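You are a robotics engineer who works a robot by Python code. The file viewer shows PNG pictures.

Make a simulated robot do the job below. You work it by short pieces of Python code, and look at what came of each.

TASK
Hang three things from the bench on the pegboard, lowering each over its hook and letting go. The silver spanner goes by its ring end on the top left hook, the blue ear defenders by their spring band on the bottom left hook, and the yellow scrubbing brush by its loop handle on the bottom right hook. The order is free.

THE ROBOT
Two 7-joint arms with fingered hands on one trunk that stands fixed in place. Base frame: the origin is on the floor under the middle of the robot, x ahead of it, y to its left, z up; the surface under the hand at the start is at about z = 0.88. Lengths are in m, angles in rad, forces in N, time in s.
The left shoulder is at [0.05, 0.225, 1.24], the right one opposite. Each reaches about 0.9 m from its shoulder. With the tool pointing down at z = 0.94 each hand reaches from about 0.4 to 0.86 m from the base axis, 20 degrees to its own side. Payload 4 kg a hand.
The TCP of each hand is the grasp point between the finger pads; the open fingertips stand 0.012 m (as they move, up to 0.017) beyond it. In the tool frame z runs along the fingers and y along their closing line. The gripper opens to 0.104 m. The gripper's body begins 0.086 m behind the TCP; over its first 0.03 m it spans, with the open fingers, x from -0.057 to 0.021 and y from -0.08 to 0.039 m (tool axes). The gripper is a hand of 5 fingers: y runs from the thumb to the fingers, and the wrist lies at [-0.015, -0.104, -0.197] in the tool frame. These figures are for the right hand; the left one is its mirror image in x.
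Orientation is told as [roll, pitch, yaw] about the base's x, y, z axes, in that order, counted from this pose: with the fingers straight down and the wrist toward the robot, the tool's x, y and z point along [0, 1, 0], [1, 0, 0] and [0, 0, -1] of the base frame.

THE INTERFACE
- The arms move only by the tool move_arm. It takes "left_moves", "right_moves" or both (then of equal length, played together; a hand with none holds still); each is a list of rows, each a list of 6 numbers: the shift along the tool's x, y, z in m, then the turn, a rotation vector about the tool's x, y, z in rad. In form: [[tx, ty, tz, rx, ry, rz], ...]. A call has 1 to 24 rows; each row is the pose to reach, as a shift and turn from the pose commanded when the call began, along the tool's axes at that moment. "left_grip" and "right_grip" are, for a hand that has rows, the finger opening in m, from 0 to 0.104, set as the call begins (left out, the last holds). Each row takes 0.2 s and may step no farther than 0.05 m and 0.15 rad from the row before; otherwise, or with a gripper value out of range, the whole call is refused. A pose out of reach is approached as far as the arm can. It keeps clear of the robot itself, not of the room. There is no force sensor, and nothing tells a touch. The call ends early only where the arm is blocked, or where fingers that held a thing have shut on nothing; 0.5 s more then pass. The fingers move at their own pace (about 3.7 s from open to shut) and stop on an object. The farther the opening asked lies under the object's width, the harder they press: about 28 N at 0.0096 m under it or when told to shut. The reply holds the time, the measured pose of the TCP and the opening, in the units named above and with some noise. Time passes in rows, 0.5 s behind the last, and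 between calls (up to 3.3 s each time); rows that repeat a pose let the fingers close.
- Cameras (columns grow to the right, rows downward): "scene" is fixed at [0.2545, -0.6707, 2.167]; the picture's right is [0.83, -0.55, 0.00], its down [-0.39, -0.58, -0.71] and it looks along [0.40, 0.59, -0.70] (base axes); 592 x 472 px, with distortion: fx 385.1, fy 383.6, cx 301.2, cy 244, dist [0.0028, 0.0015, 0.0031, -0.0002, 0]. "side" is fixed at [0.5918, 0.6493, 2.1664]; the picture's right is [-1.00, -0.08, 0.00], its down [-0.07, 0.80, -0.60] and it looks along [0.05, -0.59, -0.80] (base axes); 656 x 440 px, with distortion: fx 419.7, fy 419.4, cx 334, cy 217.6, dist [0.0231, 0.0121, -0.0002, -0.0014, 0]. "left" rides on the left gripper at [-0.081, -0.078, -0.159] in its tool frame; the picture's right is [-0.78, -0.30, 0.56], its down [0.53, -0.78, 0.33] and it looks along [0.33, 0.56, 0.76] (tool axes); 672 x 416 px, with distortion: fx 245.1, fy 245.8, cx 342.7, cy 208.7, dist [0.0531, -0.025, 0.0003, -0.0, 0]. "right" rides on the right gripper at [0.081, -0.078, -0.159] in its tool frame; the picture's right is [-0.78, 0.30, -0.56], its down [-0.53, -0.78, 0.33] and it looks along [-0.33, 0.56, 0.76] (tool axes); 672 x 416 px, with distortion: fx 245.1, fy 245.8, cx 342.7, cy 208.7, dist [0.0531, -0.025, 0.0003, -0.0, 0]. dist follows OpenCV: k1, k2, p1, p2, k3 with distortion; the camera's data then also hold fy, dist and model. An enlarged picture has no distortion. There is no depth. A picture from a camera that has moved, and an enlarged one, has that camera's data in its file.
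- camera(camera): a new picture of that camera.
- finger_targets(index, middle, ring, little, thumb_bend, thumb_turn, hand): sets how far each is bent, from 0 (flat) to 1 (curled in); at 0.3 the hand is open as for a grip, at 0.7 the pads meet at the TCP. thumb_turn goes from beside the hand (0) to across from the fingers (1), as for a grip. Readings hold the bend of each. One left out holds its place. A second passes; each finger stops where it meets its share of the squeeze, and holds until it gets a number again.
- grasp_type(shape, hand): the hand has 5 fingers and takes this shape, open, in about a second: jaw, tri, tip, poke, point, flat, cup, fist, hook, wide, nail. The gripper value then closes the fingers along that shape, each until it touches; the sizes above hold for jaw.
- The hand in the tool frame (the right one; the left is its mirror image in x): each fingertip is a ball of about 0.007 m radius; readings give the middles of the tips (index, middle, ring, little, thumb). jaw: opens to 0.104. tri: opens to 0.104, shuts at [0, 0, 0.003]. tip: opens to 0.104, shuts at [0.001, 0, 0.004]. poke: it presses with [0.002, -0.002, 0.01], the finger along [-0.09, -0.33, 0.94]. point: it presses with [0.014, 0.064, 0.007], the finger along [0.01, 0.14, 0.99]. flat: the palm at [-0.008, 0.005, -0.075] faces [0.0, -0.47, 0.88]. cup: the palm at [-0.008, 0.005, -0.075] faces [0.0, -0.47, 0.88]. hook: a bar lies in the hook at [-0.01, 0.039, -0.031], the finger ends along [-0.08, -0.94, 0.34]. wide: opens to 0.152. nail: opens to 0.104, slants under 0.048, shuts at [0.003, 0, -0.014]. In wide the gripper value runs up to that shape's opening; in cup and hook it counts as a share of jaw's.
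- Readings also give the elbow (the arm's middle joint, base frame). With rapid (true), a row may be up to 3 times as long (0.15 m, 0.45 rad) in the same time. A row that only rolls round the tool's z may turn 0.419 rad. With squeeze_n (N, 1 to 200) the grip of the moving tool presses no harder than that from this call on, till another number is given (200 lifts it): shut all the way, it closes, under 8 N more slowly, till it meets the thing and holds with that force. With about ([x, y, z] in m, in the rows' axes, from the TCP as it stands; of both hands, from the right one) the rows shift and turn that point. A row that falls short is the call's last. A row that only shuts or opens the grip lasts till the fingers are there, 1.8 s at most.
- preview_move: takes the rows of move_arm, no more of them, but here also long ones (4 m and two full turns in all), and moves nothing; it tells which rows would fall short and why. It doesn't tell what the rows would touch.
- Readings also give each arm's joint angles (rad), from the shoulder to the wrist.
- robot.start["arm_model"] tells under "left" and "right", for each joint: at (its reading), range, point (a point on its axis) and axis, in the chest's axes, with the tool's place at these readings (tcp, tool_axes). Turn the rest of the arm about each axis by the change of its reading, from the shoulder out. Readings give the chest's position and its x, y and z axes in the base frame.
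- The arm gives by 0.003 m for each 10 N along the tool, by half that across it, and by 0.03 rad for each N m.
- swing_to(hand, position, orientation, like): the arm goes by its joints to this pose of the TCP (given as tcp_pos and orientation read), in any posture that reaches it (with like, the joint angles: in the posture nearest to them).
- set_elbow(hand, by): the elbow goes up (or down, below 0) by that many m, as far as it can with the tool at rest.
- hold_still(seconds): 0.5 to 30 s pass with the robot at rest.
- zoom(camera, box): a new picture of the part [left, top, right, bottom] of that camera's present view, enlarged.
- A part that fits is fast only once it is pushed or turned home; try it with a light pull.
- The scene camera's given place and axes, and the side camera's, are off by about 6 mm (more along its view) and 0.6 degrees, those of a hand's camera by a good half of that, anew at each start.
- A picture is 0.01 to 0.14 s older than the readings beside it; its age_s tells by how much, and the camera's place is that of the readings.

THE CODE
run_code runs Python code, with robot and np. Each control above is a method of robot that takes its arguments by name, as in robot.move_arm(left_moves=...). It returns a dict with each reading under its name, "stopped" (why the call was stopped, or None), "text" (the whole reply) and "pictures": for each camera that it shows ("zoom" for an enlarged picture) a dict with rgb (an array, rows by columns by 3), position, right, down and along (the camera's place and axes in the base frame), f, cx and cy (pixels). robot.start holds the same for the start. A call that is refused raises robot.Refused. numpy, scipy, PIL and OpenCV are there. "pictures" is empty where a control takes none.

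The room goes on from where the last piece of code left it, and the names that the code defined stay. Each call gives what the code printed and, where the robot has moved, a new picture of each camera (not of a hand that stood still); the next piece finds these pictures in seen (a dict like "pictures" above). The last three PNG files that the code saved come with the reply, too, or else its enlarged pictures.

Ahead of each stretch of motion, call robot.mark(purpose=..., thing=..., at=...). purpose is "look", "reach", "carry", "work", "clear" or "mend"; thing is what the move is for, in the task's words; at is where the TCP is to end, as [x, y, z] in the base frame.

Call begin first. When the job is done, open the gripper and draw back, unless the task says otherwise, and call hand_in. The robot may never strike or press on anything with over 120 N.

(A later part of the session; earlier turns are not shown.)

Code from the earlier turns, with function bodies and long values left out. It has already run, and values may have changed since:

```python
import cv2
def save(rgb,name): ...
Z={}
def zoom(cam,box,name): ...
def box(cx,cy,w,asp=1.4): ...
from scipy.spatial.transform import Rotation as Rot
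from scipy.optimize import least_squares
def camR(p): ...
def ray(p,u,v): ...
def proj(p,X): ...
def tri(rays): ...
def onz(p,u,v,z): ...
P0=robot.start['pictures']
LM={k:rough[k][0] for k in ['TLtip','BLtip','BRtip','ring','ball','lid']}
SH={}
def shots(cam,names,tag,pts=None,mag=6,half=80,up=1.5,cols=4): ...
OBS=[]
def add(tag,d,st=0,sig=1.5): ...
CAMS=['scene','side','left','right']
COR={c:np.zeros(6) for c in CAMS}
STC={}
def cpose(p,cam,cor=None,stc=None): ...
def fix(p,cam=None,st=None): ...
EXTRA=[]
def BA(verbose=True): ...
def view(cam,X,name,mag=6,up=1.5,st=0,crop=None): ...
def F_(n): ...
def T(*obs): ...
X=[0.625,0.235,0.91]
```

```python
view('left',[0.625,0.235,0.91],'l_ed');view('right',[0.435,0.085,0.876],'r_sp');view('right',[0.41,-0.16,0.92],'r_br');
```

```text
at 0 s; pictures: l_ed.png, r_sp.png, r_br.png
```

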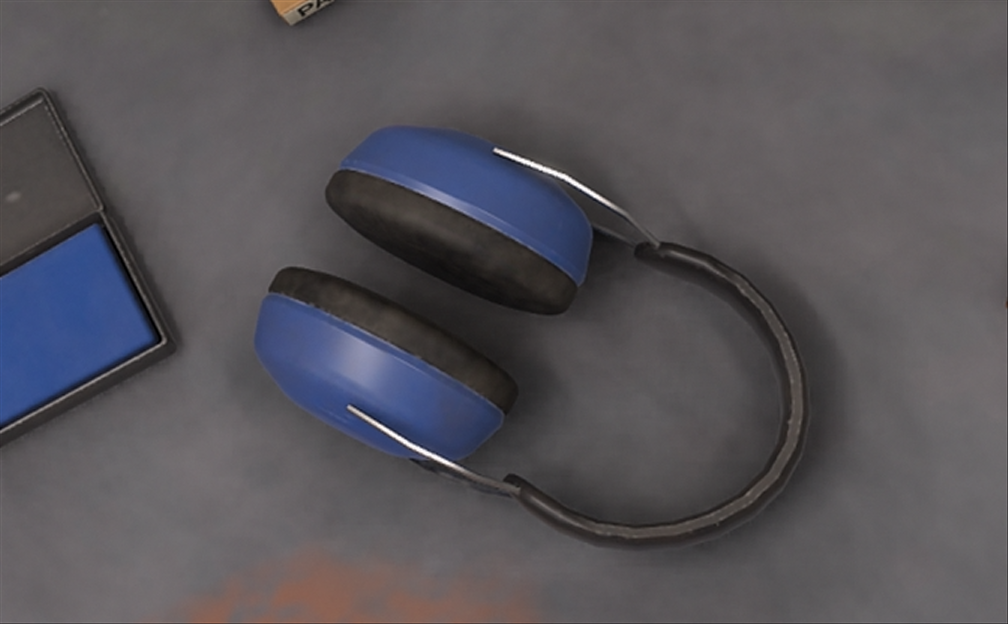

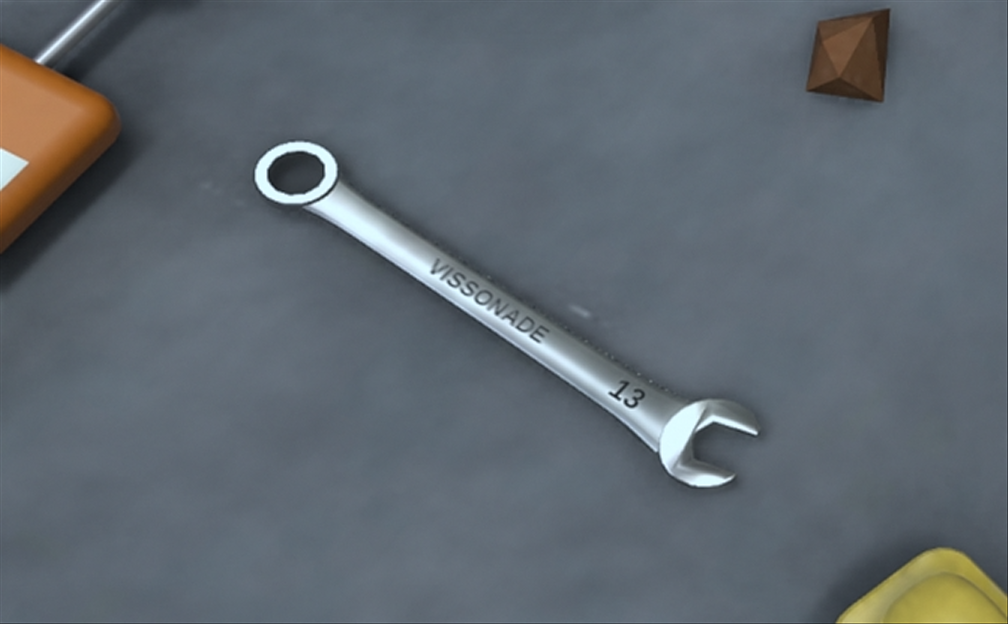

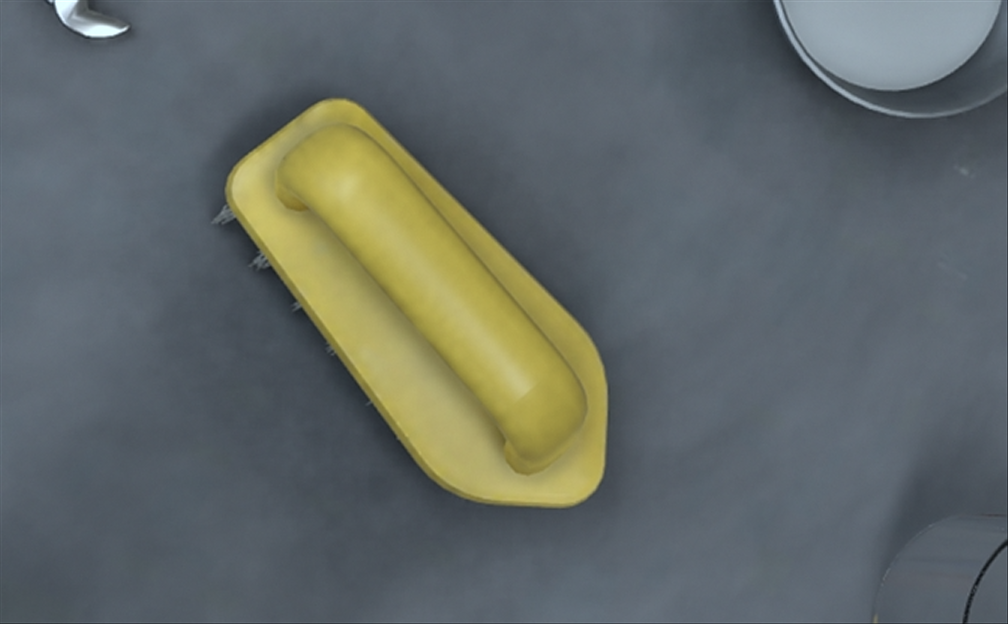

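```python
def addz(n,*obs,sig=2.0):
    for z,u,v in obs: OBS.append((n,Z[z],u,v,sig,Z[z]['st']))
addz('jawA',('s_sp',469,123),('c_sp',565,511),('l_sp',788,191),('r_sp',758,432))
addz('jawB',('s_sp',507,118),('c_sp',536,538),('l_sp',829,231),('r_sp',735,476))
addz('t13',('s_sp',500,223),('c_sp',493,446),('l_sp',666,269),('r_sp',627,394))
addz('tV',('s_sp',498,406),('c_sp',421,312),('l_sp',422,338),('r_sp',436,268),sig=3)
addz('spot',('s_sp',458,300),('c_sp',494,378),('l_sp',534,260),('r_sp',581,311),sig=3)
addz('spot2',('s_ed',130,184),('c_ed',798,364),('r_ed',853,256),sig=3)
addz('wL',('s_ed',543,495),('c_ed',333,243),('r_ed',319,207),('l_ed',349,407))
addz('wR',('s_ed',360,230),('c_ed',570,300),('r_ed',654,248),('l_ed',495,151))
BA()
print('apex top',T(('c_ed',372,561),('r_ed',476,553),('l_ed',779,462),('s_ed',732,190)))
for z in (0.915,0.92,0.925): print(z,onz(F_('r_ed'),303,232,z),onz(F_('r_ed'),667,260,z))
print('brush tip',T(('r_br',588,492),('c_br',333,425)))
print('brush corner near',T(('r_br',234,186),('c_br',209,95),('s_br',342,362),('l_br',160,273)))
print('brush corner far',T(('r_br',337,101),('c_br',298,65),('s_br',249,335),('l_br',124,174)))
print('bristle',T(('r_br',215,220),('s_br',346,389),('l_br',177,312)))
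```

```text
rms 0.43192490290467184 worst [('lid', 'left', 0, np.float64(1.2)), ('ball', 'scene', 0, np.float64(1.0)), ('jawB', 'left', 0, np.float64(1.0)), ('jawB', 'right', 0, np.float64(0.8))]
scene [-0.001   0.0016  0.0009 -0.0016  0.005  -0.0023]
side [-0.001   0.0006 -0.0031 -0.0014  0.002   0.0006]
left [ 0.0007 -0.0002 -0.0059 -0.0016 -0.0001 -0.0009]
right [-0.0007 -0.0011  0.0024 -0.0002  0.0001 -0.0004]
('left', 0) [ 0.0001 -0.     -0.0001 -0.0002 -0.     -0.0001]
('right', 0) [-0.0001 -0.0001  0.0001 -0.      0.     -0.0001]
BLtip [0.8066 0.3521 1.3976] [0.0034 0.0027 0.0033]
BRtip [ 0.8907 -0.385   1.3969] [0.0039 0.0033 0.0035]
TLtip [0.8411 0.3551 1.6004] [0.0033 0.0026 0.0027]
TMtip [ 0.8541 -0.0289  1.6023] [0.0033 0.0021 0.0026]
TR1 [ 0.8788 -0.375   1.6029] [0.0036 0.003  0.0028]
TR2 [ 0.8811 -0.3971  1.6028] [0.0036 0.0031 0.0028]
ball [0.4647 0.2362 0.8849] [0.0032 0.003  0.0058]
btn [0.3091 0.2205 0.9039] [0.003  0.0029 0.0057]
cap [ 0.8802 -0.4081  1.0899] [0.0043 0.0037 0.005 ]
jawA [0.445  0.0009 0.8765] [0.0032 0.0028 0.0059]
jawB [ 0.4306 -0.0026  0.8754] [0.0032 0.0028 0.0059]
lid [0.812  0.0711 0.9733] [0.004  0.0028 0.0054]
ring [0.4358 0.1608 0.8803] [0.0032 0.0028 0.0059]
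scrTL [0.8919 0.4174 1.6591] [0.0036 0.0028 0.0027]
scrTR [ 0.9772 -0.4335  1.6596] [0.0041 0.0033 0.0029]
spot [0.4481 0.0703 0.8726] [0.0032 0.0028 0.0061]
spot2 [0.7706 0.1738 0.8717] [0.0042 0.0031 0.0062]
stamp [0.8158 0.2407 0.9485] [0.0041 0.0031 0.0056]
t13 [0.4335 0.0407 0.8775] [0.0032 0.0028 0.0059]
tV [0.4348 0.111  0.8774] [0.0032 0.0028 0.0061]
wL [0.6037 0.2983 0.9459] [0.0034 0.0031 0.0056]
wR [0.6758 0.2111 0.9456] [0.0036 0.0029 0.0056]
apex top (array([0.5434, 0.1712, 0.9007]), array([0.0069, 0.0039, 0.0033, 0.0031]))
0.915 [0.6031 0.3063 0.915 ] [0.6892 0.2126 0.915 ]
0.92 [0.6013 0.3043 0.92  ] [0.6869 0.2112 0.92  ]
0.925 [0.5996 0.3023 0.925 ] [0.6846 0.2098 0.925 ]
brush tip (array([ 0.3792, -0.2201,  0.9066]), array([0.0004, 0.0004]))
brush corner near (array([ 0.4023, -0.0625,  0.9059]), array([0.0007, 0.0016, 0.0014, 0.0032]))
brush corner far (array([ 0.441 , -0.0721,  0.9055]), array([0.0009, 0.0001, 0.0004, 0.0005]))
bristle (array([ 0.3943, -0.0667,  0.8737]), array([0.0002, 0.0002, 0.0003]))
at 0 s; pictures: none, as the robot has not moved
```

```python
import matplotlib
```

```text
Traceback (most recent call last):
  File "code14", line 2, in <module>
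    import matplotlib
ModuleNotFoundError: No module named 'matplotlib'
at 0 s; pictures: none, as the robot has not moved
```

```python
def unit(v): v=np.array(v,float); return v/np.linalg.norm(v)
UP=np.array([0,0,1.])
b0=np.array([0.4217,-0.0673,0.872]); bu=unit([-0.268,-0.963,0]); bw=np.cross(UP,bu)
E={'s_br':[(300,215),(335,105),(357,250),(397,115)],'c_br':[(230,110),(272,300),(288,95),(334,285)],'l_br':[(260,160),(600,130),(280,235),(620,212)],'r_br':[(325,228),(480,400),(400,170),(540,330)]}
rs=[ray(F_(n),u,v) for n in E for u,v in E[n]]
def res(x):
    w0,z0,a,b,yaw,sl=x; ax=unit(bu+yaw*bw+sl*UP); w=unit(np.cross(UP,ax)); h=np.cross(ax,w); c=b0+bu*0.07+w0*bw+UP*z0; r=[]
    for o,d in rs:
        n=unit(np.cross(d,ax)); r.append(abs((c-o)@n)-np.hypot(a*(n@w),b*(n@h)))
    return np.r_[np.array(r)/0.0004,(b-0.011)/0.003]
s=least_squares(res,[0,0.07,0.014,0.011,0,0],x_scale=0.01); print(s.x,np.sqrt(np.diag(np.linalg.inv(s.jac.T@s.jac))),s.fun)
for n,u,v in [('s_br',303,337),('c_br',325,386),('s_br',295,366),('c_br',334,432)]:
    X=onz(F_(n),u,v,0.906)-b0; print(n,X@bu,X@bw)
for z in (0.935,0.945,0.955):
  for n,u,v in [('s_br',373,65),('c_br',250,51),('l_br',164,205),('r_br',310,135),('r_br',563,445)]:
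    X=onz(F_(n),u,v,z)-b0; print(z,n,round(X@bu,4),round(X@bw,4))
# band top edge
from scipy.interpolate import interp1d
curve_r=np.array([(320,445),(335,478),(365,515),(420,545),(476,553),(540,548),(595,515),(630,470),(638,445)],float)
curve_s=np.array([(520,168),(560,138),(600,130),(660,143),(700,160),(745,205),(765,250),(765,300),(745,355),(710,388)],float)
curve_c=np.array([(271,440),(271,475),(285,515),(315,542),(350,557),(390,561),(440,543),(480,515),(505,478)],float)
def dcurve(p,C):
    t=np.linspace(0,len(C)-1,600); Q=interp1d(np.arange(len(C)),C,axis=0)(t); return np.min(np.linalg.norm(Q-p,axis=1))
BAND=[]
for u,v in curve_r:
    zs=np.arange(0.89,0.94,0.0005); e=[dcurve(proj(F_('s_ed'),onz(F_('r_ed'),u,v,z)),curve_s)**2+dcurve(proj(F_('c_ed'),onz(F_('r_ed'),u,v,z)),curve_c)**2 for z in zs]
    X=onz(F_('r_ed'),u,v,zs[np.argmin(e)]); BAND.append(X); print(X,np.sqrt(min(e)))
o,d=ray(F_('c_ed'),385,596); A=BAND[4]; t=((A-o)[:2]@d[:2])/(d[:2]@d[:2]); print('band bottom',o+t*d)
```

```text
[-0.0004  0.0778  0.0132  0.0099  0.0042  0.0354] [0.0002 0.0013 0.0001 0.0028 0.0038 0.0314] [ 2.0979  1.3289  1.0492  0.7844 -0.5828 -0.1812 -1.3536 -0.9281 -0.0061 -0.9662 -1.1705  0.6399  1.0645 -1.6262 -0.4895  0.2871 -0.3775]
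s_br 0.006555197177483911 -0.0022654495403710813
c_br 0.14203765470712845 -3.7073198223529143e-06
s_br -0.008653717941269007 -0.00266822178371178
c_br 0.16131961358955685 -0.0005785980370216186
0.935 s_br 0.1372 0.0032
0.935 c_br 0.0011 0.0004
0.935 l_br 0.0008 0.0022
0.935 r_br 0.003 0.0015
0.935 r_br 0.1362 -0.0007
0.945 s_br 0.1301 0.003
0.945 c_br 0.0062 0.0004
0.945 l_br -0.0014 0.0004
0.945 r_br 0.0031 -0.0
0.945 r_br 0.1346 -0.0023
0.955 s_br 0.123 0.0027
0.955 c_br 0.0112 0.0004
0.955 l_br -0.0036 -0.0015
0.955 r_br 0.0031 -0.0016
0.955 r_br 0.1331 -0.0038
[0.5375 0.2385 0.9155] 3.5050883652574116
[0.5329 0.2284 0.906 ] 2.5309187709610397
[0.5294 0.2126 0.8995] 0.9546164813341899
[0.5302 0.1893 0.9055] 3.511544413385564
[0.5398 0.1731 0.9065] 0.5185509167223544
[0.5564 0.1588 0.9055] 2.231933529020623
[0.5798 0.1537 0.9085] 2.866126802710923
[0.6023 0.1568 0.914 ] 2.367845412510356
[0.6129 0.1621 0.915 ] 5.3392478586850896
band bottom [0.5528 0.1685 0.8703]
at 0 s; pictures: none, as the robot has not moved
```

```python
AM=robot.start['arm_model']; CH=np.array([0,0,1.24])
RD=np.array([[0,1,0],[1,0,0],[0,0,-1.]]).T
def o2R(o): return Rot.from_euler('xyz',o).as_matrix()@RD
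def R2o(R): return Rot.from_matrix(R@RD.T).as_euler('xyz')
def rv(v): return Rot.from_rotvec(v).as_matrix()
def rlog(R): return Rot.from_matrix(R).as_rotvec()
def orth(M): U,_,Vt=np.linalg.svd(M); return U@Vt
def FK(h,q,pts=False):
    m=AM[h]; R=np.eye(3);t=np.zeros(3); P=[];A=[]
    for i in range(7):
        a=unit(m['axis'][i]);p=np.array(m['point'][i]); P.append(R@p+t+CH); A.append(R@a)
        Ri=rv(a*(q[i]-m['at'][i])); t=t+R@(p-Ri@p); R=R@Ri
    out=(R@np.array(m['tcp'])+t+CH,R@orth(np.array(m['tool_axes']).T))
    return out+(np.array(P),np.array(A)) if pts else out
def IK(h,p,R,q0,wreg=0.002):
    lo,hi=np.array(AM[h]['range']).T; q0=np.clip(q0,lo+1e-3,hi-1e-3)
    def res(q):
        pp,RR=FK(h,q); return np.r_[pp-p,0.2*rlog(RR@R.T),wreg*(q-q0)]
    def jac(q):
        pp,RR,P,A=FK(h,q,True); return np.vstack([np.cross(A,pp-P).T,0.2*A.T,wreg*np.eye(7)])
    s=least_squares(res,q0,jac,bounds=(lo,hi),max_nfev=80); return s.x,np.linalg.norm(s.fun[:6])
WR={'left':np.array([0.015,-0.104,-0.197]),'right':np.array([-0.015,-0.104,-0.197])}
SHO={'left':np.array([0.05,0.225,1.24]),'right':np.array([0.05,-0.225,1.24])}
for h in WR:
    p,R,P,A=FK(h,AM[h]['at'],True); print(h,R.T@(P[5]-p),R.T@A[6],R2o(R)); WR[h]=R.T@(P[5]-p)
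    c=P0[h]; Rr=o2R(robot.start[h+'_orientation']); print(Rr.T@(c['position']-robot.start[h+'_tcp_pos']),'\n',Rr.T@camR(c))
def wd(h,p,R): return np.linalg.norm(p+R@WR[h]-SHO[h])
LFT=unit((LM['scrTL']-LM['scrTR'])*[1,1,0]); NIN=np.cross(LFT,UP); print(NIN,LFT)
HK={'TLtip':T(('s_hl',313,89),('c_hl',240,74),('l_hl',209,109)),
'TLbend':T(('s_hl',301,117),('c_hl',255,98),('l_hl',232,125)),
'TLbase':T(('s_hl',166,123),('c_hl',315,79),('l_hl',224,89)),
'BLtip':T(('s_hl',547,343),('c_hl',209,393),('l_hl',454,370)),
'BLbend':T(('s_hl',535,361),('c_hl',222,410),('l_hl',466,375)),
'BLbase':T(('s_hl',338,370),('c_hl',320,374),('l_hl',442,311)),
'BRtip':T(('s_hr',372,282),('c_hr',153,400)),
'BRbase':T(('s_hr',280,304),('c_hr',223,355))}
for k,(X,e) in HK.items(): print(k,X,e,'out',-(X-LM['scrTL'])@NIN,'left',X@LFT)
def spR(e,psi,side):
    e=np.radians(e);psi=np.radians(psi)
    a=-np.cos(e)*NIN+np.sin(e)*UP; u=np.sin(e)*NIN+np.cos(e)*UP
    s=np.cos(psi)*u+np.sin(psi)*LFT   # grip -> ring
    z=-a; x=s*side; return np.stack([x,np.cross(z,x),z],1)
for side in(-1,1):
  for d in (0.085,0.10,0.115):
    for e in (30,40,50):
        w=[(round(wd('left',LM['TLtip']-spR(e,ps,side)@np.array([side*d-0.003,0,-0.01]),spR(e,ps,side)),3),ps) for ps in range(-90,91,10)]
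        print(side,d,e,min(w))
```

```text
left [ 0.015  -0.1045 -0.1972] [-0.     -0.6018 -0.7986] [-0.0001 -0.0004  0.1281]
[-0.0813 -0.0776 -0.1595] 
 [[-0.7752  0.5352  0.3356]
 [-0.2968 -0.7775  0.5544]
 [ 0.5577  0.3302  0.7616]]
right [-0.015  -0.1044 -0.1973] [-0.      0.6018  0.7986] [ 0.0006 -0.0017  0.1277]
[ 0.0814 -0.0782 -0.1584] 
 [[-0.7776 -0.5333 -0.333 ]
 [ 0.2959 -0.7777  0.5546]
 [-0.5548  0.3327  0.7626]]
[ 0.995   0.0997 -0.    ] [-0.0997  0.995  -0.    ]
TLtip [0.8411 0.3551 1.6   ] [0.0001 0.0001 0.0001] out 0.05677334548341439 left 0.2694747784113016
TLbend [0.8503 0.3559 1.5826] [0.0006 0.0005 0.0004] out 0.04753739777590076 left 0.26932806869107356
TLbase [0.894  0.3603 1.581 ] [0.0014 0.0011 0.0009] out 0.0036499292988423086 left 0.26936916266793287
BLtip [0.8064 0.3521 1.3976] [0.0002 0.0005 0.0004] out 0.09164753610774035 left 0.2699586060126786
BLbend [0.8149 0.3527 1.3809] [0.0007 0.0003 0.0006] out 0.08306658858296384 left 0.2697148991505802
BLbase [0.8941 0.3608 1.3754] [0.0011 0.0008 0.0007] out 0.0034563215881615182 left 0.2698068442191176
BRtip [ 0.8908 -0.3847  1.3962] [0.0004 0.0004] out 0.08107962584929986 left -0.4715811226905518
BRbase [ 0.9676 -0.3774  1.3757] [0.0003 0.0003] out 0.003975851538699829 left -0.4719796191047404
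-1 0.085 30 (np.float64(0.654), -40)
-1 0.085 40 (np.float64(0.674), -40)
-1 0.085 50 (np.float64(0.701), -40)
-1 0.1 30 (np.float64(0.645), -40)
-1 0.1 40 (np.float64(0.664), -40)
-1 0.1 50 (np.float64(0.69), -40)
-1 0.115 30 (np.float64(0.635), -30)
-1 0.115 40 (np.float64(0.653), -40)
-1 0.115 50 (np.float64(0.68), -40)
1 0.085 30 (np.float64(0.674), 60)
1 0.085 40 (np.float64(0.696), 60)
1 0.085 50 (np.float64(0.724), 60)
1 0.1 30 (np.float64(0.666), 60)
1 0.1 40 (np.float64(0.688), 50)
1 0.1 50 (np.float64(0.716), 50)
1 0.115 30 (np.float64(0.658), 50)
1 0.115 40 (np.float64(0.678), 50)
1 0.115 50 (np.float64(0.705), 50)
at 0 s; pictures: none, as the robot has not moved
```

```python
from scipy.interpolate import CubicSpline, PchipInterpolator
from scipy.spatial.transform import RotationSpline, Slerp
CMD={h:FK(h,AM[h]['at']) for h in WR}; LAST=dict(robot.start)
def dense(wps,n=40):
    # quadratic B-spline-like blend through pose waypoints (p,R[,blend radius as a share])
    def mix(a,b,t): return (a[0]+(b[0]-a[0])*t, rv(rlog(b[1]@a[1].T)*t)@a[1])
    out=[];prev=wps[0][:2]
    for i in range(1,len(wps)):
        w=wps[i][:2]
        if i==len(wps)-1: out+=[mix(prev,w,t) for t in np.linspace(0,1,n)];break
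        b=wps[i][2] if len(wps[i])>2 else (0.5,0.5)
        A=mix(w,wps[i-1][:2],b[0]);B=mix(w,wps[i+1][:2],b[1])
        out+=[mix(prev,A,t) for t in np.linspace(0,1,n)]
        out+=[mix(mix(A,w,t),mix(w,B,t),t) for t in np.linspace(0,1,n)];prev=B
    return out
def timed(D,v=0.045,w=0.135,ramp=2.0):
    P=np.array([d[0] for d in D]);Rs=Rot.from_matrix([d[1] for d in D])
    ds=np.maximum(np.linalg.norm(np.diff(P,axis=0),axis=1)/v,(Rs[1:]*Rs[:-1].inv()).magnitude()/w)+1e-9
    S=np.r_[0,np.cumsum(ds)];L=S[-1];n=1
    while True:
        k=np.arange(n); sp=np.minimum(1,np.minimum(k+1,n-k)/(ramp+0.5))
        if sp.sum()>=L: break
        n+=1
    s=np.clip(np.cumsum(sp)/sp.sum()*L,0,L); sl=Slerp(S,Rs)
    return [(np.array([np.interp(x,S,P[:,j]) for j in range(3)]),sl(x).as_matrix()) for x in s]
def plan(h,wps,**k): return timed(dense([CMD[h]]+list(wps)),**k)
def rows(h,poses):
    p0,R0=CMD[h]; return [[float(x) for x in np.r_[R0.T@(p-p0),rlog(R0.T@R)]] for p,R in poses]
def meas(h,r=None):
    r=r or LAST; return np.array(r[h+'_tcp_pos']),o2R(r[h+'_orientation'])
def report(h):
    p,R=meas(h); print('t',LAST['t'],'stopped',LAST['stopped'],'tcp',p,'err mm',(p-CMD[h][0])*1e3,'rot err',rlog(R@CMD[h][1].T),'gap',LAST[h+'_finger_gap'],'\n q',LAST[h+'_joint angles'],'elbow',LAST[h+'_elbow'],'bend',LAST[h+'_bend'],'\n tips',LAST[h+'_fingertips'])
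def go(h,poses,grip=None,**kw):
    global LAST
    for i in range(0,len(poses),24):
        part=poses[i:i+24]; a={h+'_moves':rows(h,part)}; a.update(kw)
        if grip is not None and i==0: a[h+'_grip']=grip
        r=robot.move_arm(**a); LAST=r; CMD[h]=part[-1]
        if r['stopped'] or np.linalg.norm(meas(h)[0]-CMD[h][0])>0.006: print('!!',r['text']); report(h); return False
    report(h); return True
def prev(h,poses,n=24):
    idx=np.unique(np.round(np.linspace(0,len(poses)-1,min(n,len(poses)))).astype(int))
    print(len(poses),'rows;',robot.preview_move(**{h+'_moves':rows(h,[poses[i] for i in idx])})['text'])
def sim(h,poses,q=None,every=4):
    q=np.array(LAST[h+'_joint angles'] if q is None else q)
    for i,(p,R) in enumerate(poses):
        q,e=IK(h,p,R,q)
        if i%every==0 or i==len(poses)-1 or e>0.001: print(i,np.round(q,2),'e',round(e,4),'wd',round(wd(h,p,R),3),'elbow',np.round(FK(h,q,True)[2][3],2))
    return q
# brush frame: columns (bu,bw,up), origin b0
RB0=np.stack([bu,bw,UP],1)
def brush_grasp(th,sg=0.058,deep=0.002):
    th=np.radians(th); z=np.array([0,np.sin(th),-np.cos(th)]);y=np.array([0,np.cos(th),np.sin(th)])
    return np.array([sg,0,0.077])+deep*z,np.stack([np.cross(y,z),y,z],1)
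def hookpt(name,out,dz=0,dl=0):
    t=LM[name+'tip']; o=-(t-LM['scrTL'])@NIN; return t+NIN*(o-out)+UP*dz+LFT*dl
def brush_hang(g,X,roll=75,skew=10,loc=(0.113,0,0.051)):
    R=rv(-UP*np.radians(skew))@rv(-NIN*np.radians(roll))@np.stack([-LFT,NIN,UP],1)
    return X+R@(g[0]-np.array(loc)),R@g[1]
for th in (15,25,35):
    for sk in (0,10,15):
        p,R=brush_hang(brush_grasp(th),hookpt('BR',0.052,0.005),skew=sk); print(th,sk,p,round(wd('right',p,R),3),R[:,0])
g=brush_grasp(30); G=(b0+RB0@g[0],RB0@g[1]); PG=(G[0]-G[1][:,2]*0.07,G[1])
A1=plan('right',[(np.array([0.50,-0.13,1.28]),G[1]),PG]); prev('right',A1+[G]); q=sim('right',A1+[G])
H0=brush_hang(g,hookpt('BR',0.13,0.012));H1=brush_hang(g,hookpt('BR',0.052,0.012))
A2=timed(dense([G,(G[0]+[0.02,0,0.12],G[1],(0.6,0.2)),H0]))
prev('right',A1+[G]+A2+[H1]); sim('right',A2+[H1],q)
```

```text
15 0 [ 0.9166 -0.3448  1.355 ] 0.721 [-0.0258  0.2575 -0.9659]
15 10 [ 0.9231 -0.3448  1.355 ] 0.754 [ 0.0193  0.2581 -0.9659]
15 15 [ 0.9263 -0.3452  1.355 ] 0.773 [ 0.0417  0.2554 -0.9659]
25 0 [ 0.9169 -0.3446  1.355 ] 0.697 [-0.0258  0.2575 -0.9659]
25 10 [ 0.9234 -0.3447  1.355 ] 0.724 [ 0.0193  0.2581 -0.9659]
25 15 [ 0.9267 -0.3452  1.355 ] 0.741 [ 0.0417  0.2554 -0.9659]
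35 0 [ 0.9171 -0.3444  1.3551] 0.68 [-0.0258  0.2575 -0.9659]
35 10 [ 0.9237 -0.3446  1.3551] 0.7 [ 0.0193  0.2581 -0.9659]
35 15 [ 0.927  -0.345   1.3551] 0.713 [ 0.0417  0.2554 -0.9659]
18 rows; right hand would fall short: row 13, 14, 15, 16, 17, 18 (row 13: joint 4 at its end (1 is at the shoulder); short by 0.022 m and 0.0 rad; another posture of the arm reaches the last pose)
right fingertips at the last pose, as now bent (base frame): [[0.458, -0.132, 0.974], [0.455, -0.148, 0.973], [0.449, -0.164, 0.977], [0.434, -0.176, 0.992], [0.359, -0.11, 0.916]]
0 [ 2.75  0.32 -1.54  0.95  1.93 -1.96  0.64] e 0.0 wd 0.623 elbow [ 0.18 -0.31  1.55]
4 [ 2.65  0.61 -1.63  1.74  1.7  -1.65  1.15] e 0.0 wd 0.468 elbow [ 0.19 -0.41  1.5 ]
8 [ 2.49  0.65 -1.83  2.25  1.25 -1.58  1.73] e 0.0 wd 0.331 elbow [ 0.23 -0.42  1.47]
12 [ 2.18  0.43 -2.04  2.51  0.9  -1.82  2.32] e 0.0062 wd 0.24 elbow [ 0.32 -0.36  1.42]
13 [ 2.06  0.33 -2.08  2.51  0.85 -1.93  2.44] e 0.0148 wd 0.229 elbow [ 0.35 -0.32  1.39]
14 [ 1.96  0.21 -2.17  2.51  0.81 -2.01  2.6 ] e 0.0179 wd 0.225 elbow [ 0.37 -0.28  1.36]
15 [ 1.93  0.07 -2.29  2.51  0.82 -2.01  2.79] e 0.0159 wd 0.228 elbow [ 0.38 -0.24  1.35]
16 [ 1.91  0.01 -2.35  2.51  0.82 -2.01  2.89] e 0.0134 wd 0.231 elbow [ 0.38 -0.21  1.34]
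17 [ 1.83  0.02 -2.56  2.41  0.59 -1.89  2.91] e 0.0 wd 0.28 elbow [ 0.39 -0.22  1.31]
36 rows; right hand would fall short: row 9, 10, 11, 12, 13, 24 (row 9: joint 4 at its end (1 is at the shoulder); short by 0.022 m and 0.0 rad; no clear posture reaches the last pose from here)
right fingertips at the last pose, as now bent (base frame): [[0.977, -0.321, 1.363], [0.978, -0.326, 1.379], [0.976, -0.327, 1.397], [0.966, -0.315, 1.415], [0.871, -0.371, 1.354]]
0 [ 1.89  0.04 -2.53  2.44  0.61 -1.87  2.89] e 0.0 wd 0.272 elbow [ 0.39 -0.23  1.33]
4 [ 2.38  0.29 -2.44  2.42  0.8  -1.51  2.33] e 0.0 wd 0.278 elbow [ 0.3  -0.31  1.47]
8 [ 2.51  0.36 -2.57  2.02  0.85 -1.19  1.6 ] e 0.0 wd 0.396 elbow [ 0.26 -0.34  1.5 ]
12 [ 2.39  0.35 -2.57  1.48  0.87 -0.97  0.89] e 0.0 wd 0.529 elbow [ 0.29 -0.33  1.47]
16 [ 2.17  0.24 -2.56  0.83  1.02 -0.7   0.26] e 0.0 wd 0.638 elbow [ 0.34 -0.3   1.42]
17 [ 1.83  0.06 -2.17  0.12  1.09 -0.51 -0.27] e 0.0259 wd 0.713 elbow [ 0.39 -0.23  1.32]
at 0 s; pictures: scene, side
```

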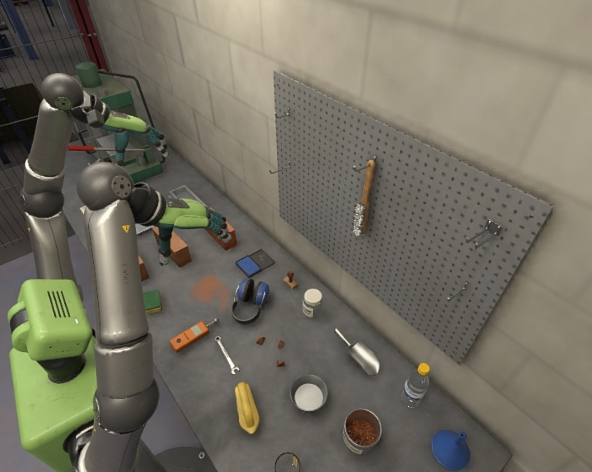

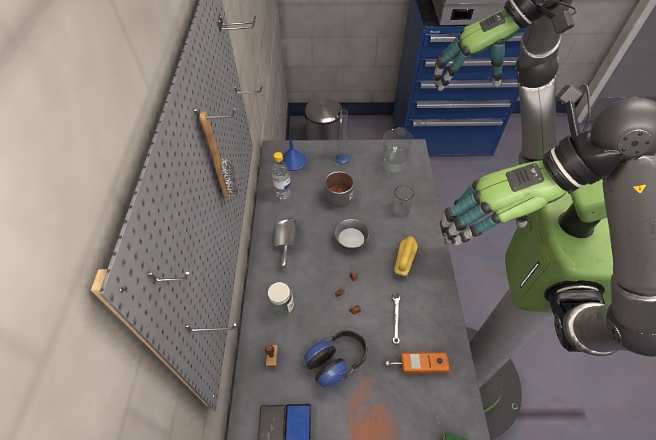

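```python
rng=np.random.default_rng(0)
def allIK(h,p,R,n=60):
    lo,hi=np.array(AM[h]['range']).T; S=[]
    for i in range(n):
        q,e=IK(h,p,R,rng.uniform(lo,hi),wreg=0.0005)
        if e<5e-4 and all(np.abs(q-s).max()>0.25 for s in S): S.append(q)
    S.sort(key=lambda q:(np.sign(q[5]),q[0]))
    for q in S: print('  ',np.round(q,2),'elbow',np.round(FK(h,q,True)[2][3],2),'margin',round(np.minimum(q-lo,hi-q).min(),2))
    return S
g=brush_grasp(25); G=(b0+RB0@g[0],RB0@g[1])
print('grasp',G[0],G[0]+G[1]@WR['right']); S1=allIK('right',*G)
H1=brush_hang(g,hookpt('BR',0.052,0.012),skew=-14); print('hang',wd('right',*H1)); S2=allIK('right',*H1,n=30)
```

```text
grasp [ 0.407  -0.1234  0.9472] [ 0.2314 -0.0901  1.0819]
   [-0.44 -0.4  -0.4   2.43 -0.8  -0.99  0.22] elbow [-0.07 -0.08  0.94] margin 0.0
   [-0.22  0.   -0.57  2.43 -0.8  -1.34  0.58] elbow [-0.01 -0.22  0.89] margin 0.09
   [ 0.03  0.31 -0.79  2.43 -0.71 -1.63  0.88] elbow [ 0.07 -0.32  0.9 ] margin 0.09
   [ 0.41  0.55 -1.14  2.43 -0.5  -1.88  1.25] elbow [ 0.18 -0.39  0.96] margin 0.09
   [ 0.77  0.63 -1.49  2.43 -0.29 -2.01  1.57] elbow [ 0.26 -0.42  1.03] margin 0.0
   [ 1.53  0.44 -2.21  2.43  0.29 -2.01  2.36] elbow [ 0.37 -0.36  1.21] margin 0.0
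   [ 1.86  0.11 -2.51  2.43  0.58 -1.8   2.82] elbow [ 0.39 -0.25  1.32] margin 0.06
   [-0.37 -0.26 -0.45  2.43  2.32  1.11 -2.79] elbow [-0.05 -0.13  0.92] margin 0.09
   [-0.01  0.27 -0.75  2.43  2.42  1.59 -2.31] elbow [ 0.06 -0.31  0.9 ] margin 0.09
   [ 0.77  0.63 -1.49  2.43  2.86  2.01 -1.57] elbow [ 0.26 -0.42  1.03] margin 0.0
   [ 1.53  0.44 -2.21  2.43 -2.86  2.01 -0.78] elbow [ 0.37 -0.36  1.21] margin 0.0
   [ 1.84  0.14 -2.49  2.43 -2.58  1.82 -0.35] elbow [ 0.39 -0.26  1.32] margin 0.07
hang 0.67290659569666
   [ 1.62  0.13 -0.16  0.43  0.04 -0.6  -1.22] elbow [ 0.4  -0.27  1.28] margin 0.4
   [ 1.64  0.2  -0.5   0.43  0.27 -0.59 -1.09] elbow [ 0.39 -0.28  1.28] margin 0.4
   [ 1.71  0.27 -0.96  0.43  0.57 -0.55 -0.92] elbow [ 0.39 -0.3   1.3 ] margin 0.4
   [ 1.76  0.29 -1.21  0.43  0.74 -0.52 -0.84] elbow [ 0.38 -0.31  1.31] margin 0.4
   [ 1.81  0.3  -1.48  0.43  0.92 -0.47 -0.76] elbow [ 0.38 -0.31  1.32] margin 0.4
   [ 1.65 -0.02  0.55  0.43  2.71  0.57  1.64] elbow [ 0.4  -0.23  1.29] margin 0.16
   [ 1.68  0.24 -0.74  0.43 -2.71  0.57  2.14] elbow [ 0.39 -0.29  1.29] margin 0.15
   [ 1.82  0.3  -1.54  0.43 -2.18  0.47  2.4 ] elbow [ 0.38 -0.31  1.33] margin 0.4
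   [ 1.86 -0.11  1.71  0.43  1.87  0.39  1.29] elbow [ 0.39 -0.21  1.34] margin 0.29
   [ 1.88  0.3  -1.81  0.43 -1.99  0.42  2.46] elbow [ 0.38 -0.31  1.34] margin 0.4
   [ 1.97 -0.06  2.32  0.43  1.28  0.25  1.29] elbow [ 0.38 -0.22  1.36] margin 0.25
at 0 s; pictures: none, as the robot has not moved
```

```python
g=brush_grasp(27); G=(b0+RB0@g[0],RB0@g[1])
PG=(G[0]+[0.03,-0.004,0.10],RB0@brush_grasp(12)[1])
qn=np.array([0.03,0.31,-0.79,2.43,-0.71,-1.63,0.88])
print(wd('right',*PG),wd('right',*G)); S=allIK('right',*PG)
```

```text
0.27441455066652504 0.27734493565734786
   [-1.14  2.57  1.06  2.43  0.87 -1.59  2.19] elbow [ 0.33 -0.4   1.36] margin 0.0
   [ 0.2  -0.4  -0.34  2.43 -0.75 -1.82  0.03] elbow [ 0.13 -0.08  0.93] margin 0.0
   [ 1.28  0.67 -1.37  2.43  0.57 -2.01  1.72] elbow [ 0.33 -0.43  1.16] margin 0.0
   [ 2.04  0.56 -2.12  2.43  0.88 -1.56  2.21] elbow [ 0.33 -0.4   1.37] margin 0.08
   [-1.14  2.57  1.06  2.43 -2.27  1.59 -0.95] elbow [ 0.33 -0.4   1.36] margin 0.0
   [ 0.32 -0.13 -0.44  2.43  2.57  2.01 -2.86] elbow [ 0.18 -0.17  0.92] margin 0.0
   [ 1.28  0.67 -1.37  2.43 -2.57  2.01 -1.43] elbow [ 0.33 -0.43  1.16] margin 0.0
   [ 1.93  0.61 -2.01  2.43 -2.29  1.64 -1.  ] elbow [ 0.33 -0.41  1.34] margin 0.08
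   [ 2.41  0.25 -2.48  2.43 -2.17  1.17 -0.63] elbow [ 0.29 -0.3   1.48] margin 0.08
at 0 s; pictures: none, as the robot has not moved
```

```python
A1=plan('right',[(np.array([0.53,-0.12,1.22]),RB0@brush_grasp(10)[1]),PG]); A1b=timed(dense([PG,(G[0]+[0,0,0.035],RB0@brush_grasp(23)[1]),G]),v=0.02)
prev('right',A1+A1b); q=sim('right',A1+A1b)
H0=brush_hang(g,hookpt('BR',0.13,0.012),skew=-12);H1=brush_hang(g,hookpt('BR',0.052,0.012),skew=-12)
A2=timed(dense([G,(G[0]+[0.05,0,0.10],G[1],(0.6,0.2)),H0]))
prev('right',A1+A1b+A2+[H1]); sim('right',A2+[H1],q,every=2)
```

```text
23 rows; every row is in reach
right fingertips at the last pose, as now bent (base frame): [[0.46, -0.132, 0.971], [0.456, -0.148, 0.97], [0.45, -0.164, 0.974], [0.436, -0.176, 0.99], [0.357, -0.109, 0.919]]
0 [ 2.75  0.31 -1.54  0.93  1.94 -1.97  0.64] e 0.0 wd 0.626 elbow [ 0.18 -0.31  1.55]
4 [ 2.6   0.56 -1.63  1.59  1.83 -1.7   1.05] e 0.0 wd 0.506 elbow [ 0.21 -0.39  1.5 ]
8 [ 2.43  0.63 -1.8   1.97  1.53 -1.51  1.46] e 0.0 wd 0.41 elbow [ 0.25 -0.42  1.46]
12 [ 2.2   0.61 -2.    2.27  1.12 -1.47  1.94] e 0.0 wd 0.325 elbow [ 0.3  -0.41  1.41]
16 [ 2.02  0.54 -2.14  2.45  0.84 -1.59  2.26] e 0.0 wd 0.27 elbow [ 0.33 -0.39  1.37]
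20 [ 1.77  0.31 -2.33  2.47  0.51 -1.9   2.57] e 0.0 wd 0.263 elbow [ 0.38 -0.32  1.29]
22 [ 1.7   0.26 -2.39  2.42  0.43 -1.96  2.62] e 0.0 wd 0.277 elbow [ 0.39 -0.3   1.27]
40 rows; every row is in reach
right fingertips at the last pose, as now bent (base frame): [[0.952, -0.307, 1.362], [0.955, -0.311, 1.379], [0.954, -0.312, 1.396], [0.94, -0.304, 1.415], [0.868, -0.388, 1.355]]
0 [ 1.75  0.28 -2.37  2.43  0.46 -1.93  2.59] e 0.0 wd 0.273 elbow [ 0.39 -0.31  1.28]
2 [ 1.96  0.4  -2.27  2.44  0.59 -1.78  2.39] e 0.0 wd 0.273 elbow [ 0.36 -0.35  1.35]
4 [ 2.17  0.5  -2.3   2.34  0.64 -1.57  2.05] e 0.0 wd 0.303 elbow [ 0.32 -0.38  1.41]
6 [ 2.32  0.55 -2.38  2.19  0.63 -1.36  1.71] e 0.0 wd 0.349 elbow [ 0.28 -0.4   1.44]
8 [ 2.4   0.56 -2.47  2.    0.62 -1.14  1.4 ] e 0.0 wd 0.402 elbow [ 0.27 -0.4   1.45]
10 [ 2.44  0.52 -2.55  1.77  0.62 -0.91  1.12] e 0.0 wd 0.461 elbow [ 0.26 -0.39  1.47]
12 [ 2.41  0.5  -2.57  1.5   0.63 -0.68  0.81] e 0.0 wd 0.525 elbow [ 0.27 -0.38  1.46]
14 [ 2.33  0.46 -2.57  1.19  0.74 -0.44  0.45] e 0.0 wd 0.586 elbow [ 0.29 -0.37  1.45]
16 [ 1.94  0.27 -2.17  0.43  1.42 -0.33 -0.6 ] e 0.0003 wd 0.673 elbow [ 0.37 -0.3   1.35]
at 0 s; pictures: scene, side
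```

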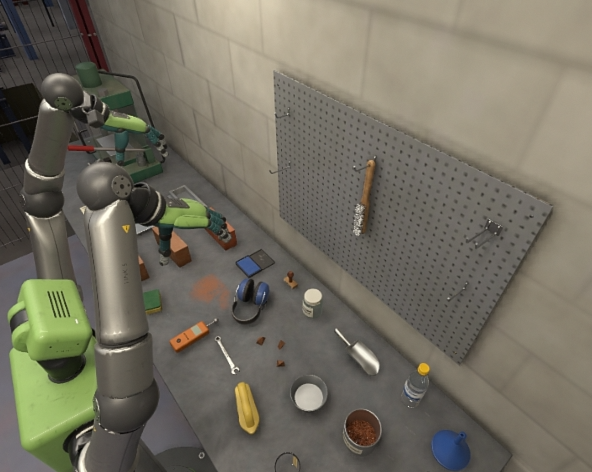

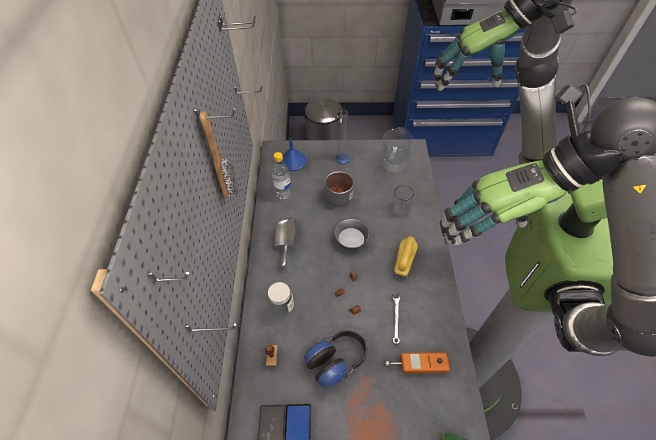

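```python
robot.mark(purpose='reach',thing='yellow scrubbing brush',at=G[0].tolist())
go('right',A1,grip=0.062); print(LAST['text'])
```

```text
t 3.7 stopped None tcp [ 0.4366 -0.1294  1.048 ] err mm [-0.4245 -1.98    0.782 ] rot err [ 0.0008 -0.0008  0.0006] gap 0.0626 
 q [2.068, 0.55, -2.142, 2.436, 0.89, -1.541, 2.229] elbow [0.3256, -0.3937, 1.3769] bend [0.46, 0.46, 0.46, 0.46, 0.46, 1.0] 
 tips [[0.0054, 0.0379, 0.0046], [-0.0114, 0.038, 0.0042], [-0.0268, 0.038, 0.0001], [-0.042, 0.039, -0.0115], [0.0004, -0.0395, 0.0035]]
t: 3.7
left_tcp_pos: [0.3889, 0.2499, 1.6351]
left_orientation: [-0.002, -0.001, 0.127]
left_finger_gap: 0.1035
left_shape: jaw
left_bend: [0.3, 0.3, 0.3, 0.3, 0.3, 0.97]
left_fingertips: [[-0.0068, 0.0577, 0.0021], [0.0113, 0.0594, 0.0043], [0.0276, 0.0604, -0.0003], [0.0433, 0.0578, -0.019], [-0.0003, -0.0592, 0.0022]]
left_joint angles: [2.875, 0.431, -1.848, 0.834, 1.936, -2.011, 0.482]
left_elbow: [0.1412, 0.356, 1.5511]
right_tcp_pos: [0.4366, -0.1294, 1.048]
right_orientation: [0.001, -0.21, -0.271]
right_finger_gap: 0.0626
right_shape: jaw
right_bend: [0.46, 0.46, 0.46, 0.46, 0.46, 1.0]
right_fingertips: [[0.0054, 0.0379, 0.0046], [-0.0114, 0.038, 0.0042], [-0.0268, 0.038, 0.0001], [-0.042, 0.039, -0.0115], [0.0004, -0.0395, 0.0035]]
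right_joint angles: [2.068, 0.55, -2.142, 2.436, 0.89, -1.541, 2.229]
right_elbow: [0.3256, -0.3937, 1.3769]
right joints allow a turn about the tool's z of: [0.873, -1.222]
chest position: [-0.0002, -0.0006, 1.2398]
chest axes: [[1.0, 0.0, 0.0001], [0.0, 1.0, 0.0], [-0.0001, 0.0, 1.0]]
at 4 s; pictures: scene, right, side
```

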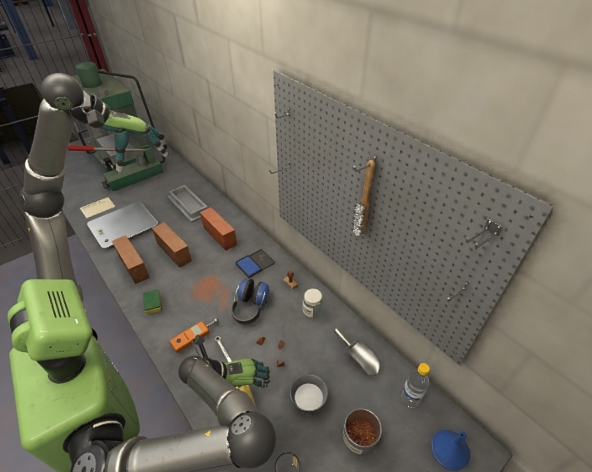

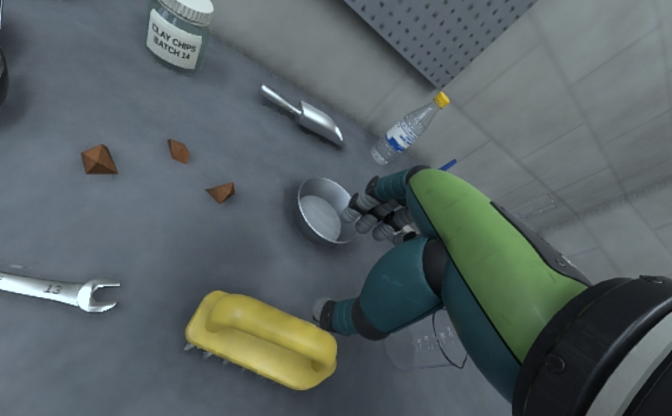

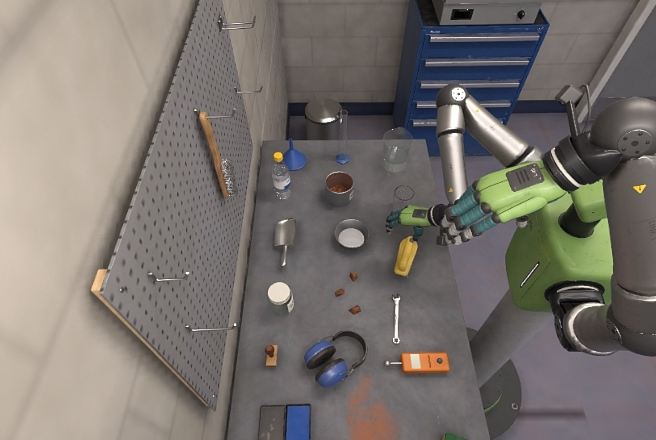

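```python
pf,Rf=FK('right',LAST['right_joint angles']); print((pf-CMD['right'][0])*1e3,rlog(Rf@CMD['right'][1].T))
shots('right',['jawA','jawB','t13','spot','cap','lid'],'m_r1')
view('right',b0+RB0@[0.07,0,0.055],'r_br1',mag=3.3,st=1)
view('right',[0.434,0.03,0.876],'r_sp1',mag=5,st=1);
```

```text
[-0.4585 -1.147   1.0604] [-0.0003 -0.0018  0.0008]
at 4 s; pictures: m_r1.png, r_br1.png, r_sp1.png
```

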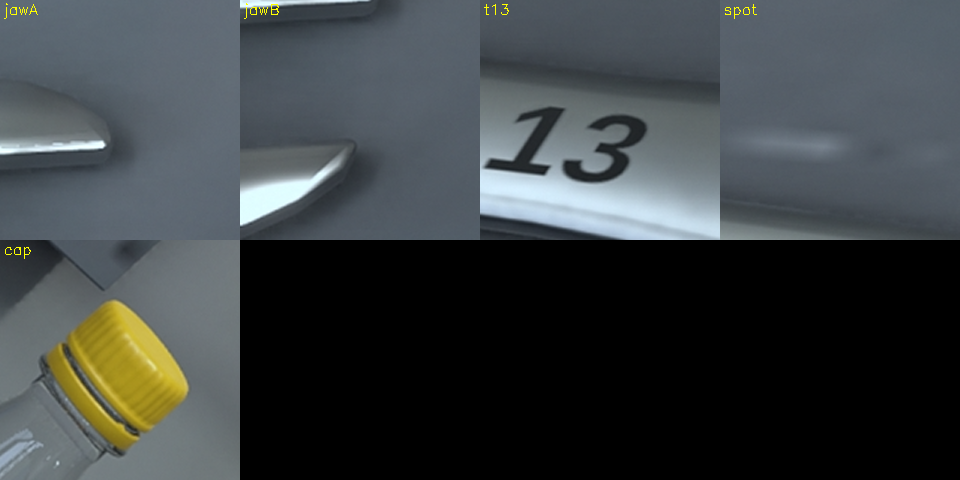

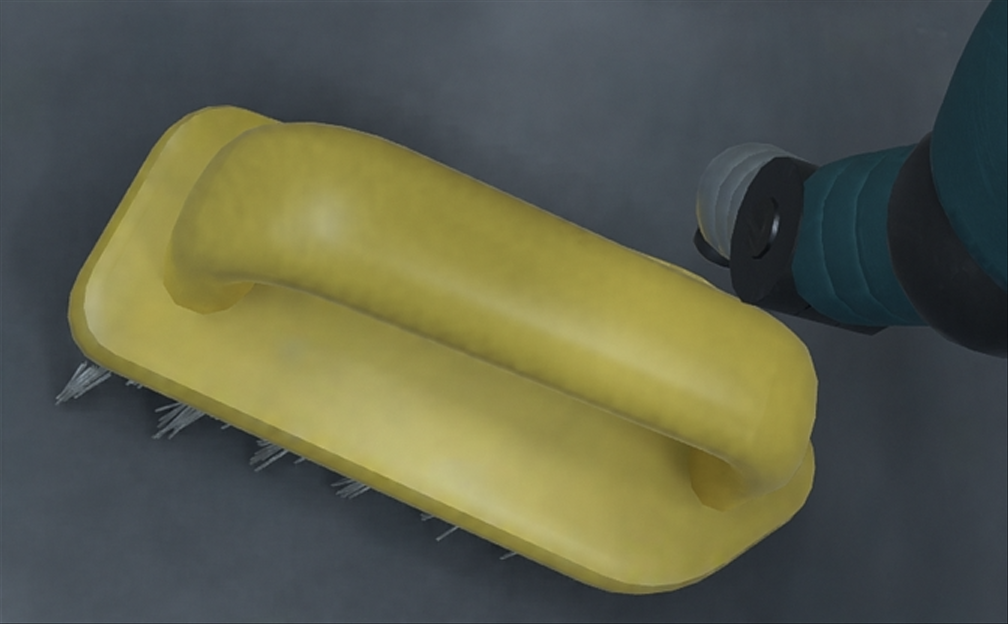

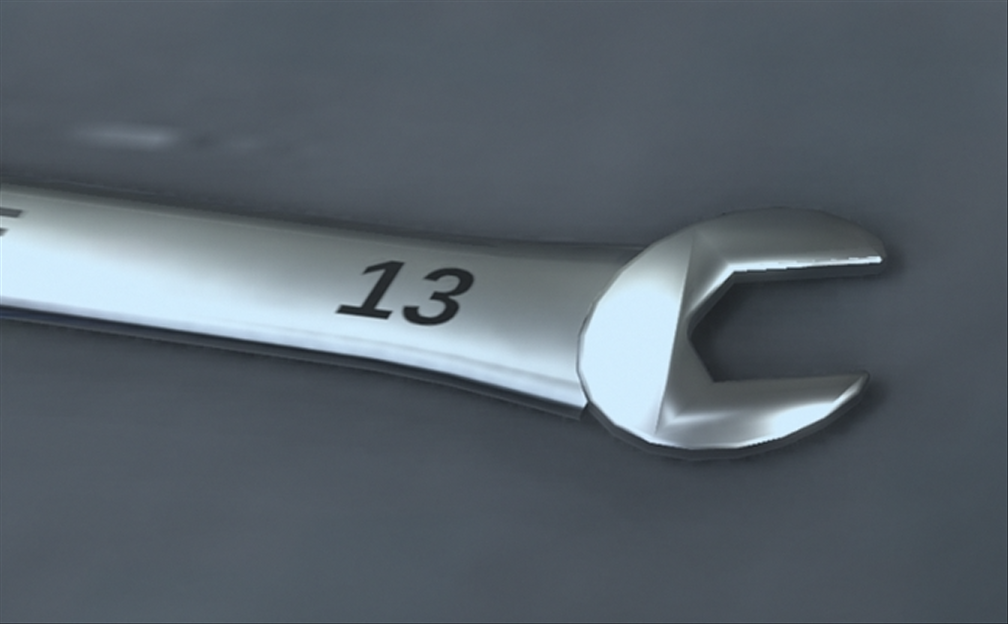

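```python
add('m_r1',dict(jawA=(106,144),jawB=(352,143),t13=(570,144),spot=(803,146)),st=1,sig=5)
add('m_r1',dict(cap=(152,346)),st=1,sig=2.5)
addz('bristle',('r_br',215,220),('s_br',346,389),('l_br',177,312),sig=3); addz('bristle',('r_br1',60,400),sig=5)
BA()
E['r_br1']=[(450,168),(650,257),(350,309),(650,428)]
ZB=(LM['spot'][2]+LM['spot2'][2])/2
c1=T(('r_br',234,186),('c_br',209,95),('s_br',342,362),('l_br',160,273))[0];c2=T(('r_br',337,101),('c_br',298,65),('s_br',249,335),('l_br',124,174))[0]
b0=(c1+c2)/2; print(b0,ZB); b0[2]=ZB
rs=[ray(F_(n),u,v) for n in E for u,v in E[n]]
s=least_squares(res,[0,0.07,0.014,0.011,0,0],x_scale=0.01); print(s.x,np.sqrt(np.diag(np.linalg.inv(s.jac.T@s.jac))),s.fun)
for u,v in [(254,284),(235,305),(200,313),(168,285),(692,460),(693,490),(722,511)]:
    print(RB0.T@(onz(F_('r_br1'),u,v,ZB+0.034)-b0))
```

```text
rms 0.44146559986394457 worst [('lid', 'left', 0, np.float64(1.2)), ('jawB', 'left', 0, np.float64(1.0)), ('cap', 'right', 0, np.float64(1.0)), ('ball', 'scene', 0, np.float64(1.0))]
scene [-0.0028 -0.      0.0061 -0.0025  0.0036 -0.0013]
side [ 0.0003 -0.0003  0.002  -0.0008  0.0041 -0.0004]
left [ 0.001  -0.     -0.0065 -0.0024  0.001  -0.0005]
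right [-0.0011 -0.0016  0.0021 -0.0019 -0.0011 -0.0005]
('left', 0) [ 0.0001 -0.     -0.0001 -0.0004  0.0002 -0.0001]
('right', 0) [ 0.     -0.0001 -0.0001  0.0001  0.0003 -0.0004]
('right', 1) [-0.0001 -0.      0.0002 -0.0004 -0.0005  0.0003]
BLtip [0.802  0.3498 1.3999] [0.0021 0.002  0.0023]
BRtip [ 0.8852 -0.382   1.3993] [0.0022 0.0021 0.0022]
TLtip [0.8367 0.353  1.6011] [0.0021 0.002  0.0022]
TMtip [ 0.8495 -0.0284  1.603 ] [0.0019 0.0018 0.002 ]
TR1 [ 0.874  -0.372   1.6037] [0.0021 0.002  0.002 ]
TR2 [ 0.8762 -0.394   1.6036] [0.0021 0.0021 0.002 ]
ball [0.4617 0.2346 0.892 ] [0.0022 0.002  0.003 ]
bristle [ 0.3915 -0.0659  0.8813] [0.0022 0.0021 0.0043]
btn [0.3073 0.2191 0.9111] [0.0022 0.002  0.003 ]
cap [ 0.874  -0.4047  1.0952] [0.0023 0.0021 0.0025]
jawA [0.442  0.0011 0.8837] [0.0021 0.0019 0.003 ]
jawB [ 0.4278 -0.0025  0.8828] [0.0021 0.0019 0.003 ]
lid [0.8063 0.0707 0.9792] [0.0022 0.002  0.0028]
ring [0.433  0.1597 0.8875] [0.0022 0.002  0.003 ]
scrTL [0.8872 0.4149 1.6593] [0.0021 0.0021 0.0022]
scrTR [ 0.9716 -0.43    1.6598] [0.0023 0.0022 0.002 ]
spot [0.445  0.0698 0.8793] [0.0022 0.002  0.003 ]
spot2 [0.765  0.1726 0.8785] [0.0025 0.0022 0.0034]
stamp [0.8101 0.2389 0.9546] [0.0023 0.0021 0.0029]
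t13 [0.4306 0.0406 0.8848] [0.0021 0.0019 0.003 ]
tV [0.4319 0.1103 0.8847] [0.0022 0.002  0.0033]
wL [0.5996 0.2962 0.9522] [0.0023 0.0021 0.003 ]
wR [0.6712 0.2097 0.9519] [0.0022 0.002  0.003 ]
[ 0.4189 -0.0666  0.9128] 0.8788794702768608
[-0.0002  0.0778  0.0131  0.0113  0.0051  0.0236] [0.0001 0.0008 0.0001 0.0021 0.0036 0.0241] [ 1.9398  1.0255  1.1225  1.0959 -1.0355 -0.4761 -0.9346 -0.6184 -0.4313 -1.139  -0.9965  0.6326  1.1316 -1.6552 -0.7844  0.161   0.3831  0.4144
 -0.1197  0.2981  0.1035]
[ 0.0237 -0.0047  0.034 ]
[ 0.0223 -0.0091  0.034 ]
[ 0.0172 -0.0124  0.034 ]
[ 0.0096 -0.0101  0.034 ]
[ 0.1262 -0.0046  0.034 ]
[ 0.1282 -0.0098  0.034 ]
[ 0.1365 -0.0115  0.034 ]
at 4 s; pictures: none, as the robot has not moved
```

```python
g=brush_grasp(27,sg=0.055,deep=0.0); G=(b0+RB0@g[0],RB0@g[1])
A=plan('right',[(G[0]+[0.003,0,0.04],RB0@brush_grasp(22)[1]),G],v=0.022)
print([round(wd('right',*a),3) for a in A])
t=robot.preview_move(right_moves=rows('right',A))['text']; print(t)
if 'every row' in t:
    robot.mark(purpose='reach',thing='yellow scrubbing brush',at=G[0].tolist())
    if go('right',A,grip=0.052): go('right',[G],grip=0.0)
```

```text
[np.float64(0.27), np.float64(0.262), np.float64(0.256), np.float64(0.255), np.float64(0.261), np.float64(0.268), np.float64(0.272)]
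every row is in reach
right fingertips at the last pose, as now bent (base frame): [[0.44, -0.123, 0.97], [0.436, -0.14, 0.97], [0.429, -0.155, 0.973], [0.422, -0.168, 0.983], [0.372, -0.111, 0.935]]
t 5.5 stopped None tcp [ 0.4032 -0.1189  0.9552] err mm [-0.9276  0.7049 -0.6795] rot err [ 0.0012 -0.0022  0.0043] gap 0.052 
 q [1.735, 0.23, -2.395, 2.442, 0.48, -1.958, 2.658] elbow [0.3902, -0.2926, 1.281] bend [0.5, 0.5, 0.5, 0.5, 0.5, 1.0] 
 tips [[0.0061, 0.033, 0.0051], [-0.0102, 0.033, 0.0042], [-0.0274, 0.034, 0.0003], [-0.0419, 0.0359, -0.0121], [0.0005, -0.034, 0.0032]]
t 7.5 stopped None tcp [ 0.4034 -0.1192  0.9553] err mm [-0.7276  0.4049 -0.5795] rot err [-0.003  -0.001   0.0021] gap 0.0167 
 q [1.735, 0.23, -2.395, 2.442, 0.482, -1.958, 2.656] elbow [0.3876, -0.2933, 1.2848] bend [0.64, 0.64, 0.64, 0.68, 0.61, 1.0] 
 tips [[0.0075, 0.0144, 0.0039], [-0.011, 0.0158, 0.0041], [-0.0265, 0.0144, 0.0005], [-0.0429, 0.0119, -0.0121], [0.0009, -0.0177, 0.0027]]
at 8 s; pictures: scene, right, side
```

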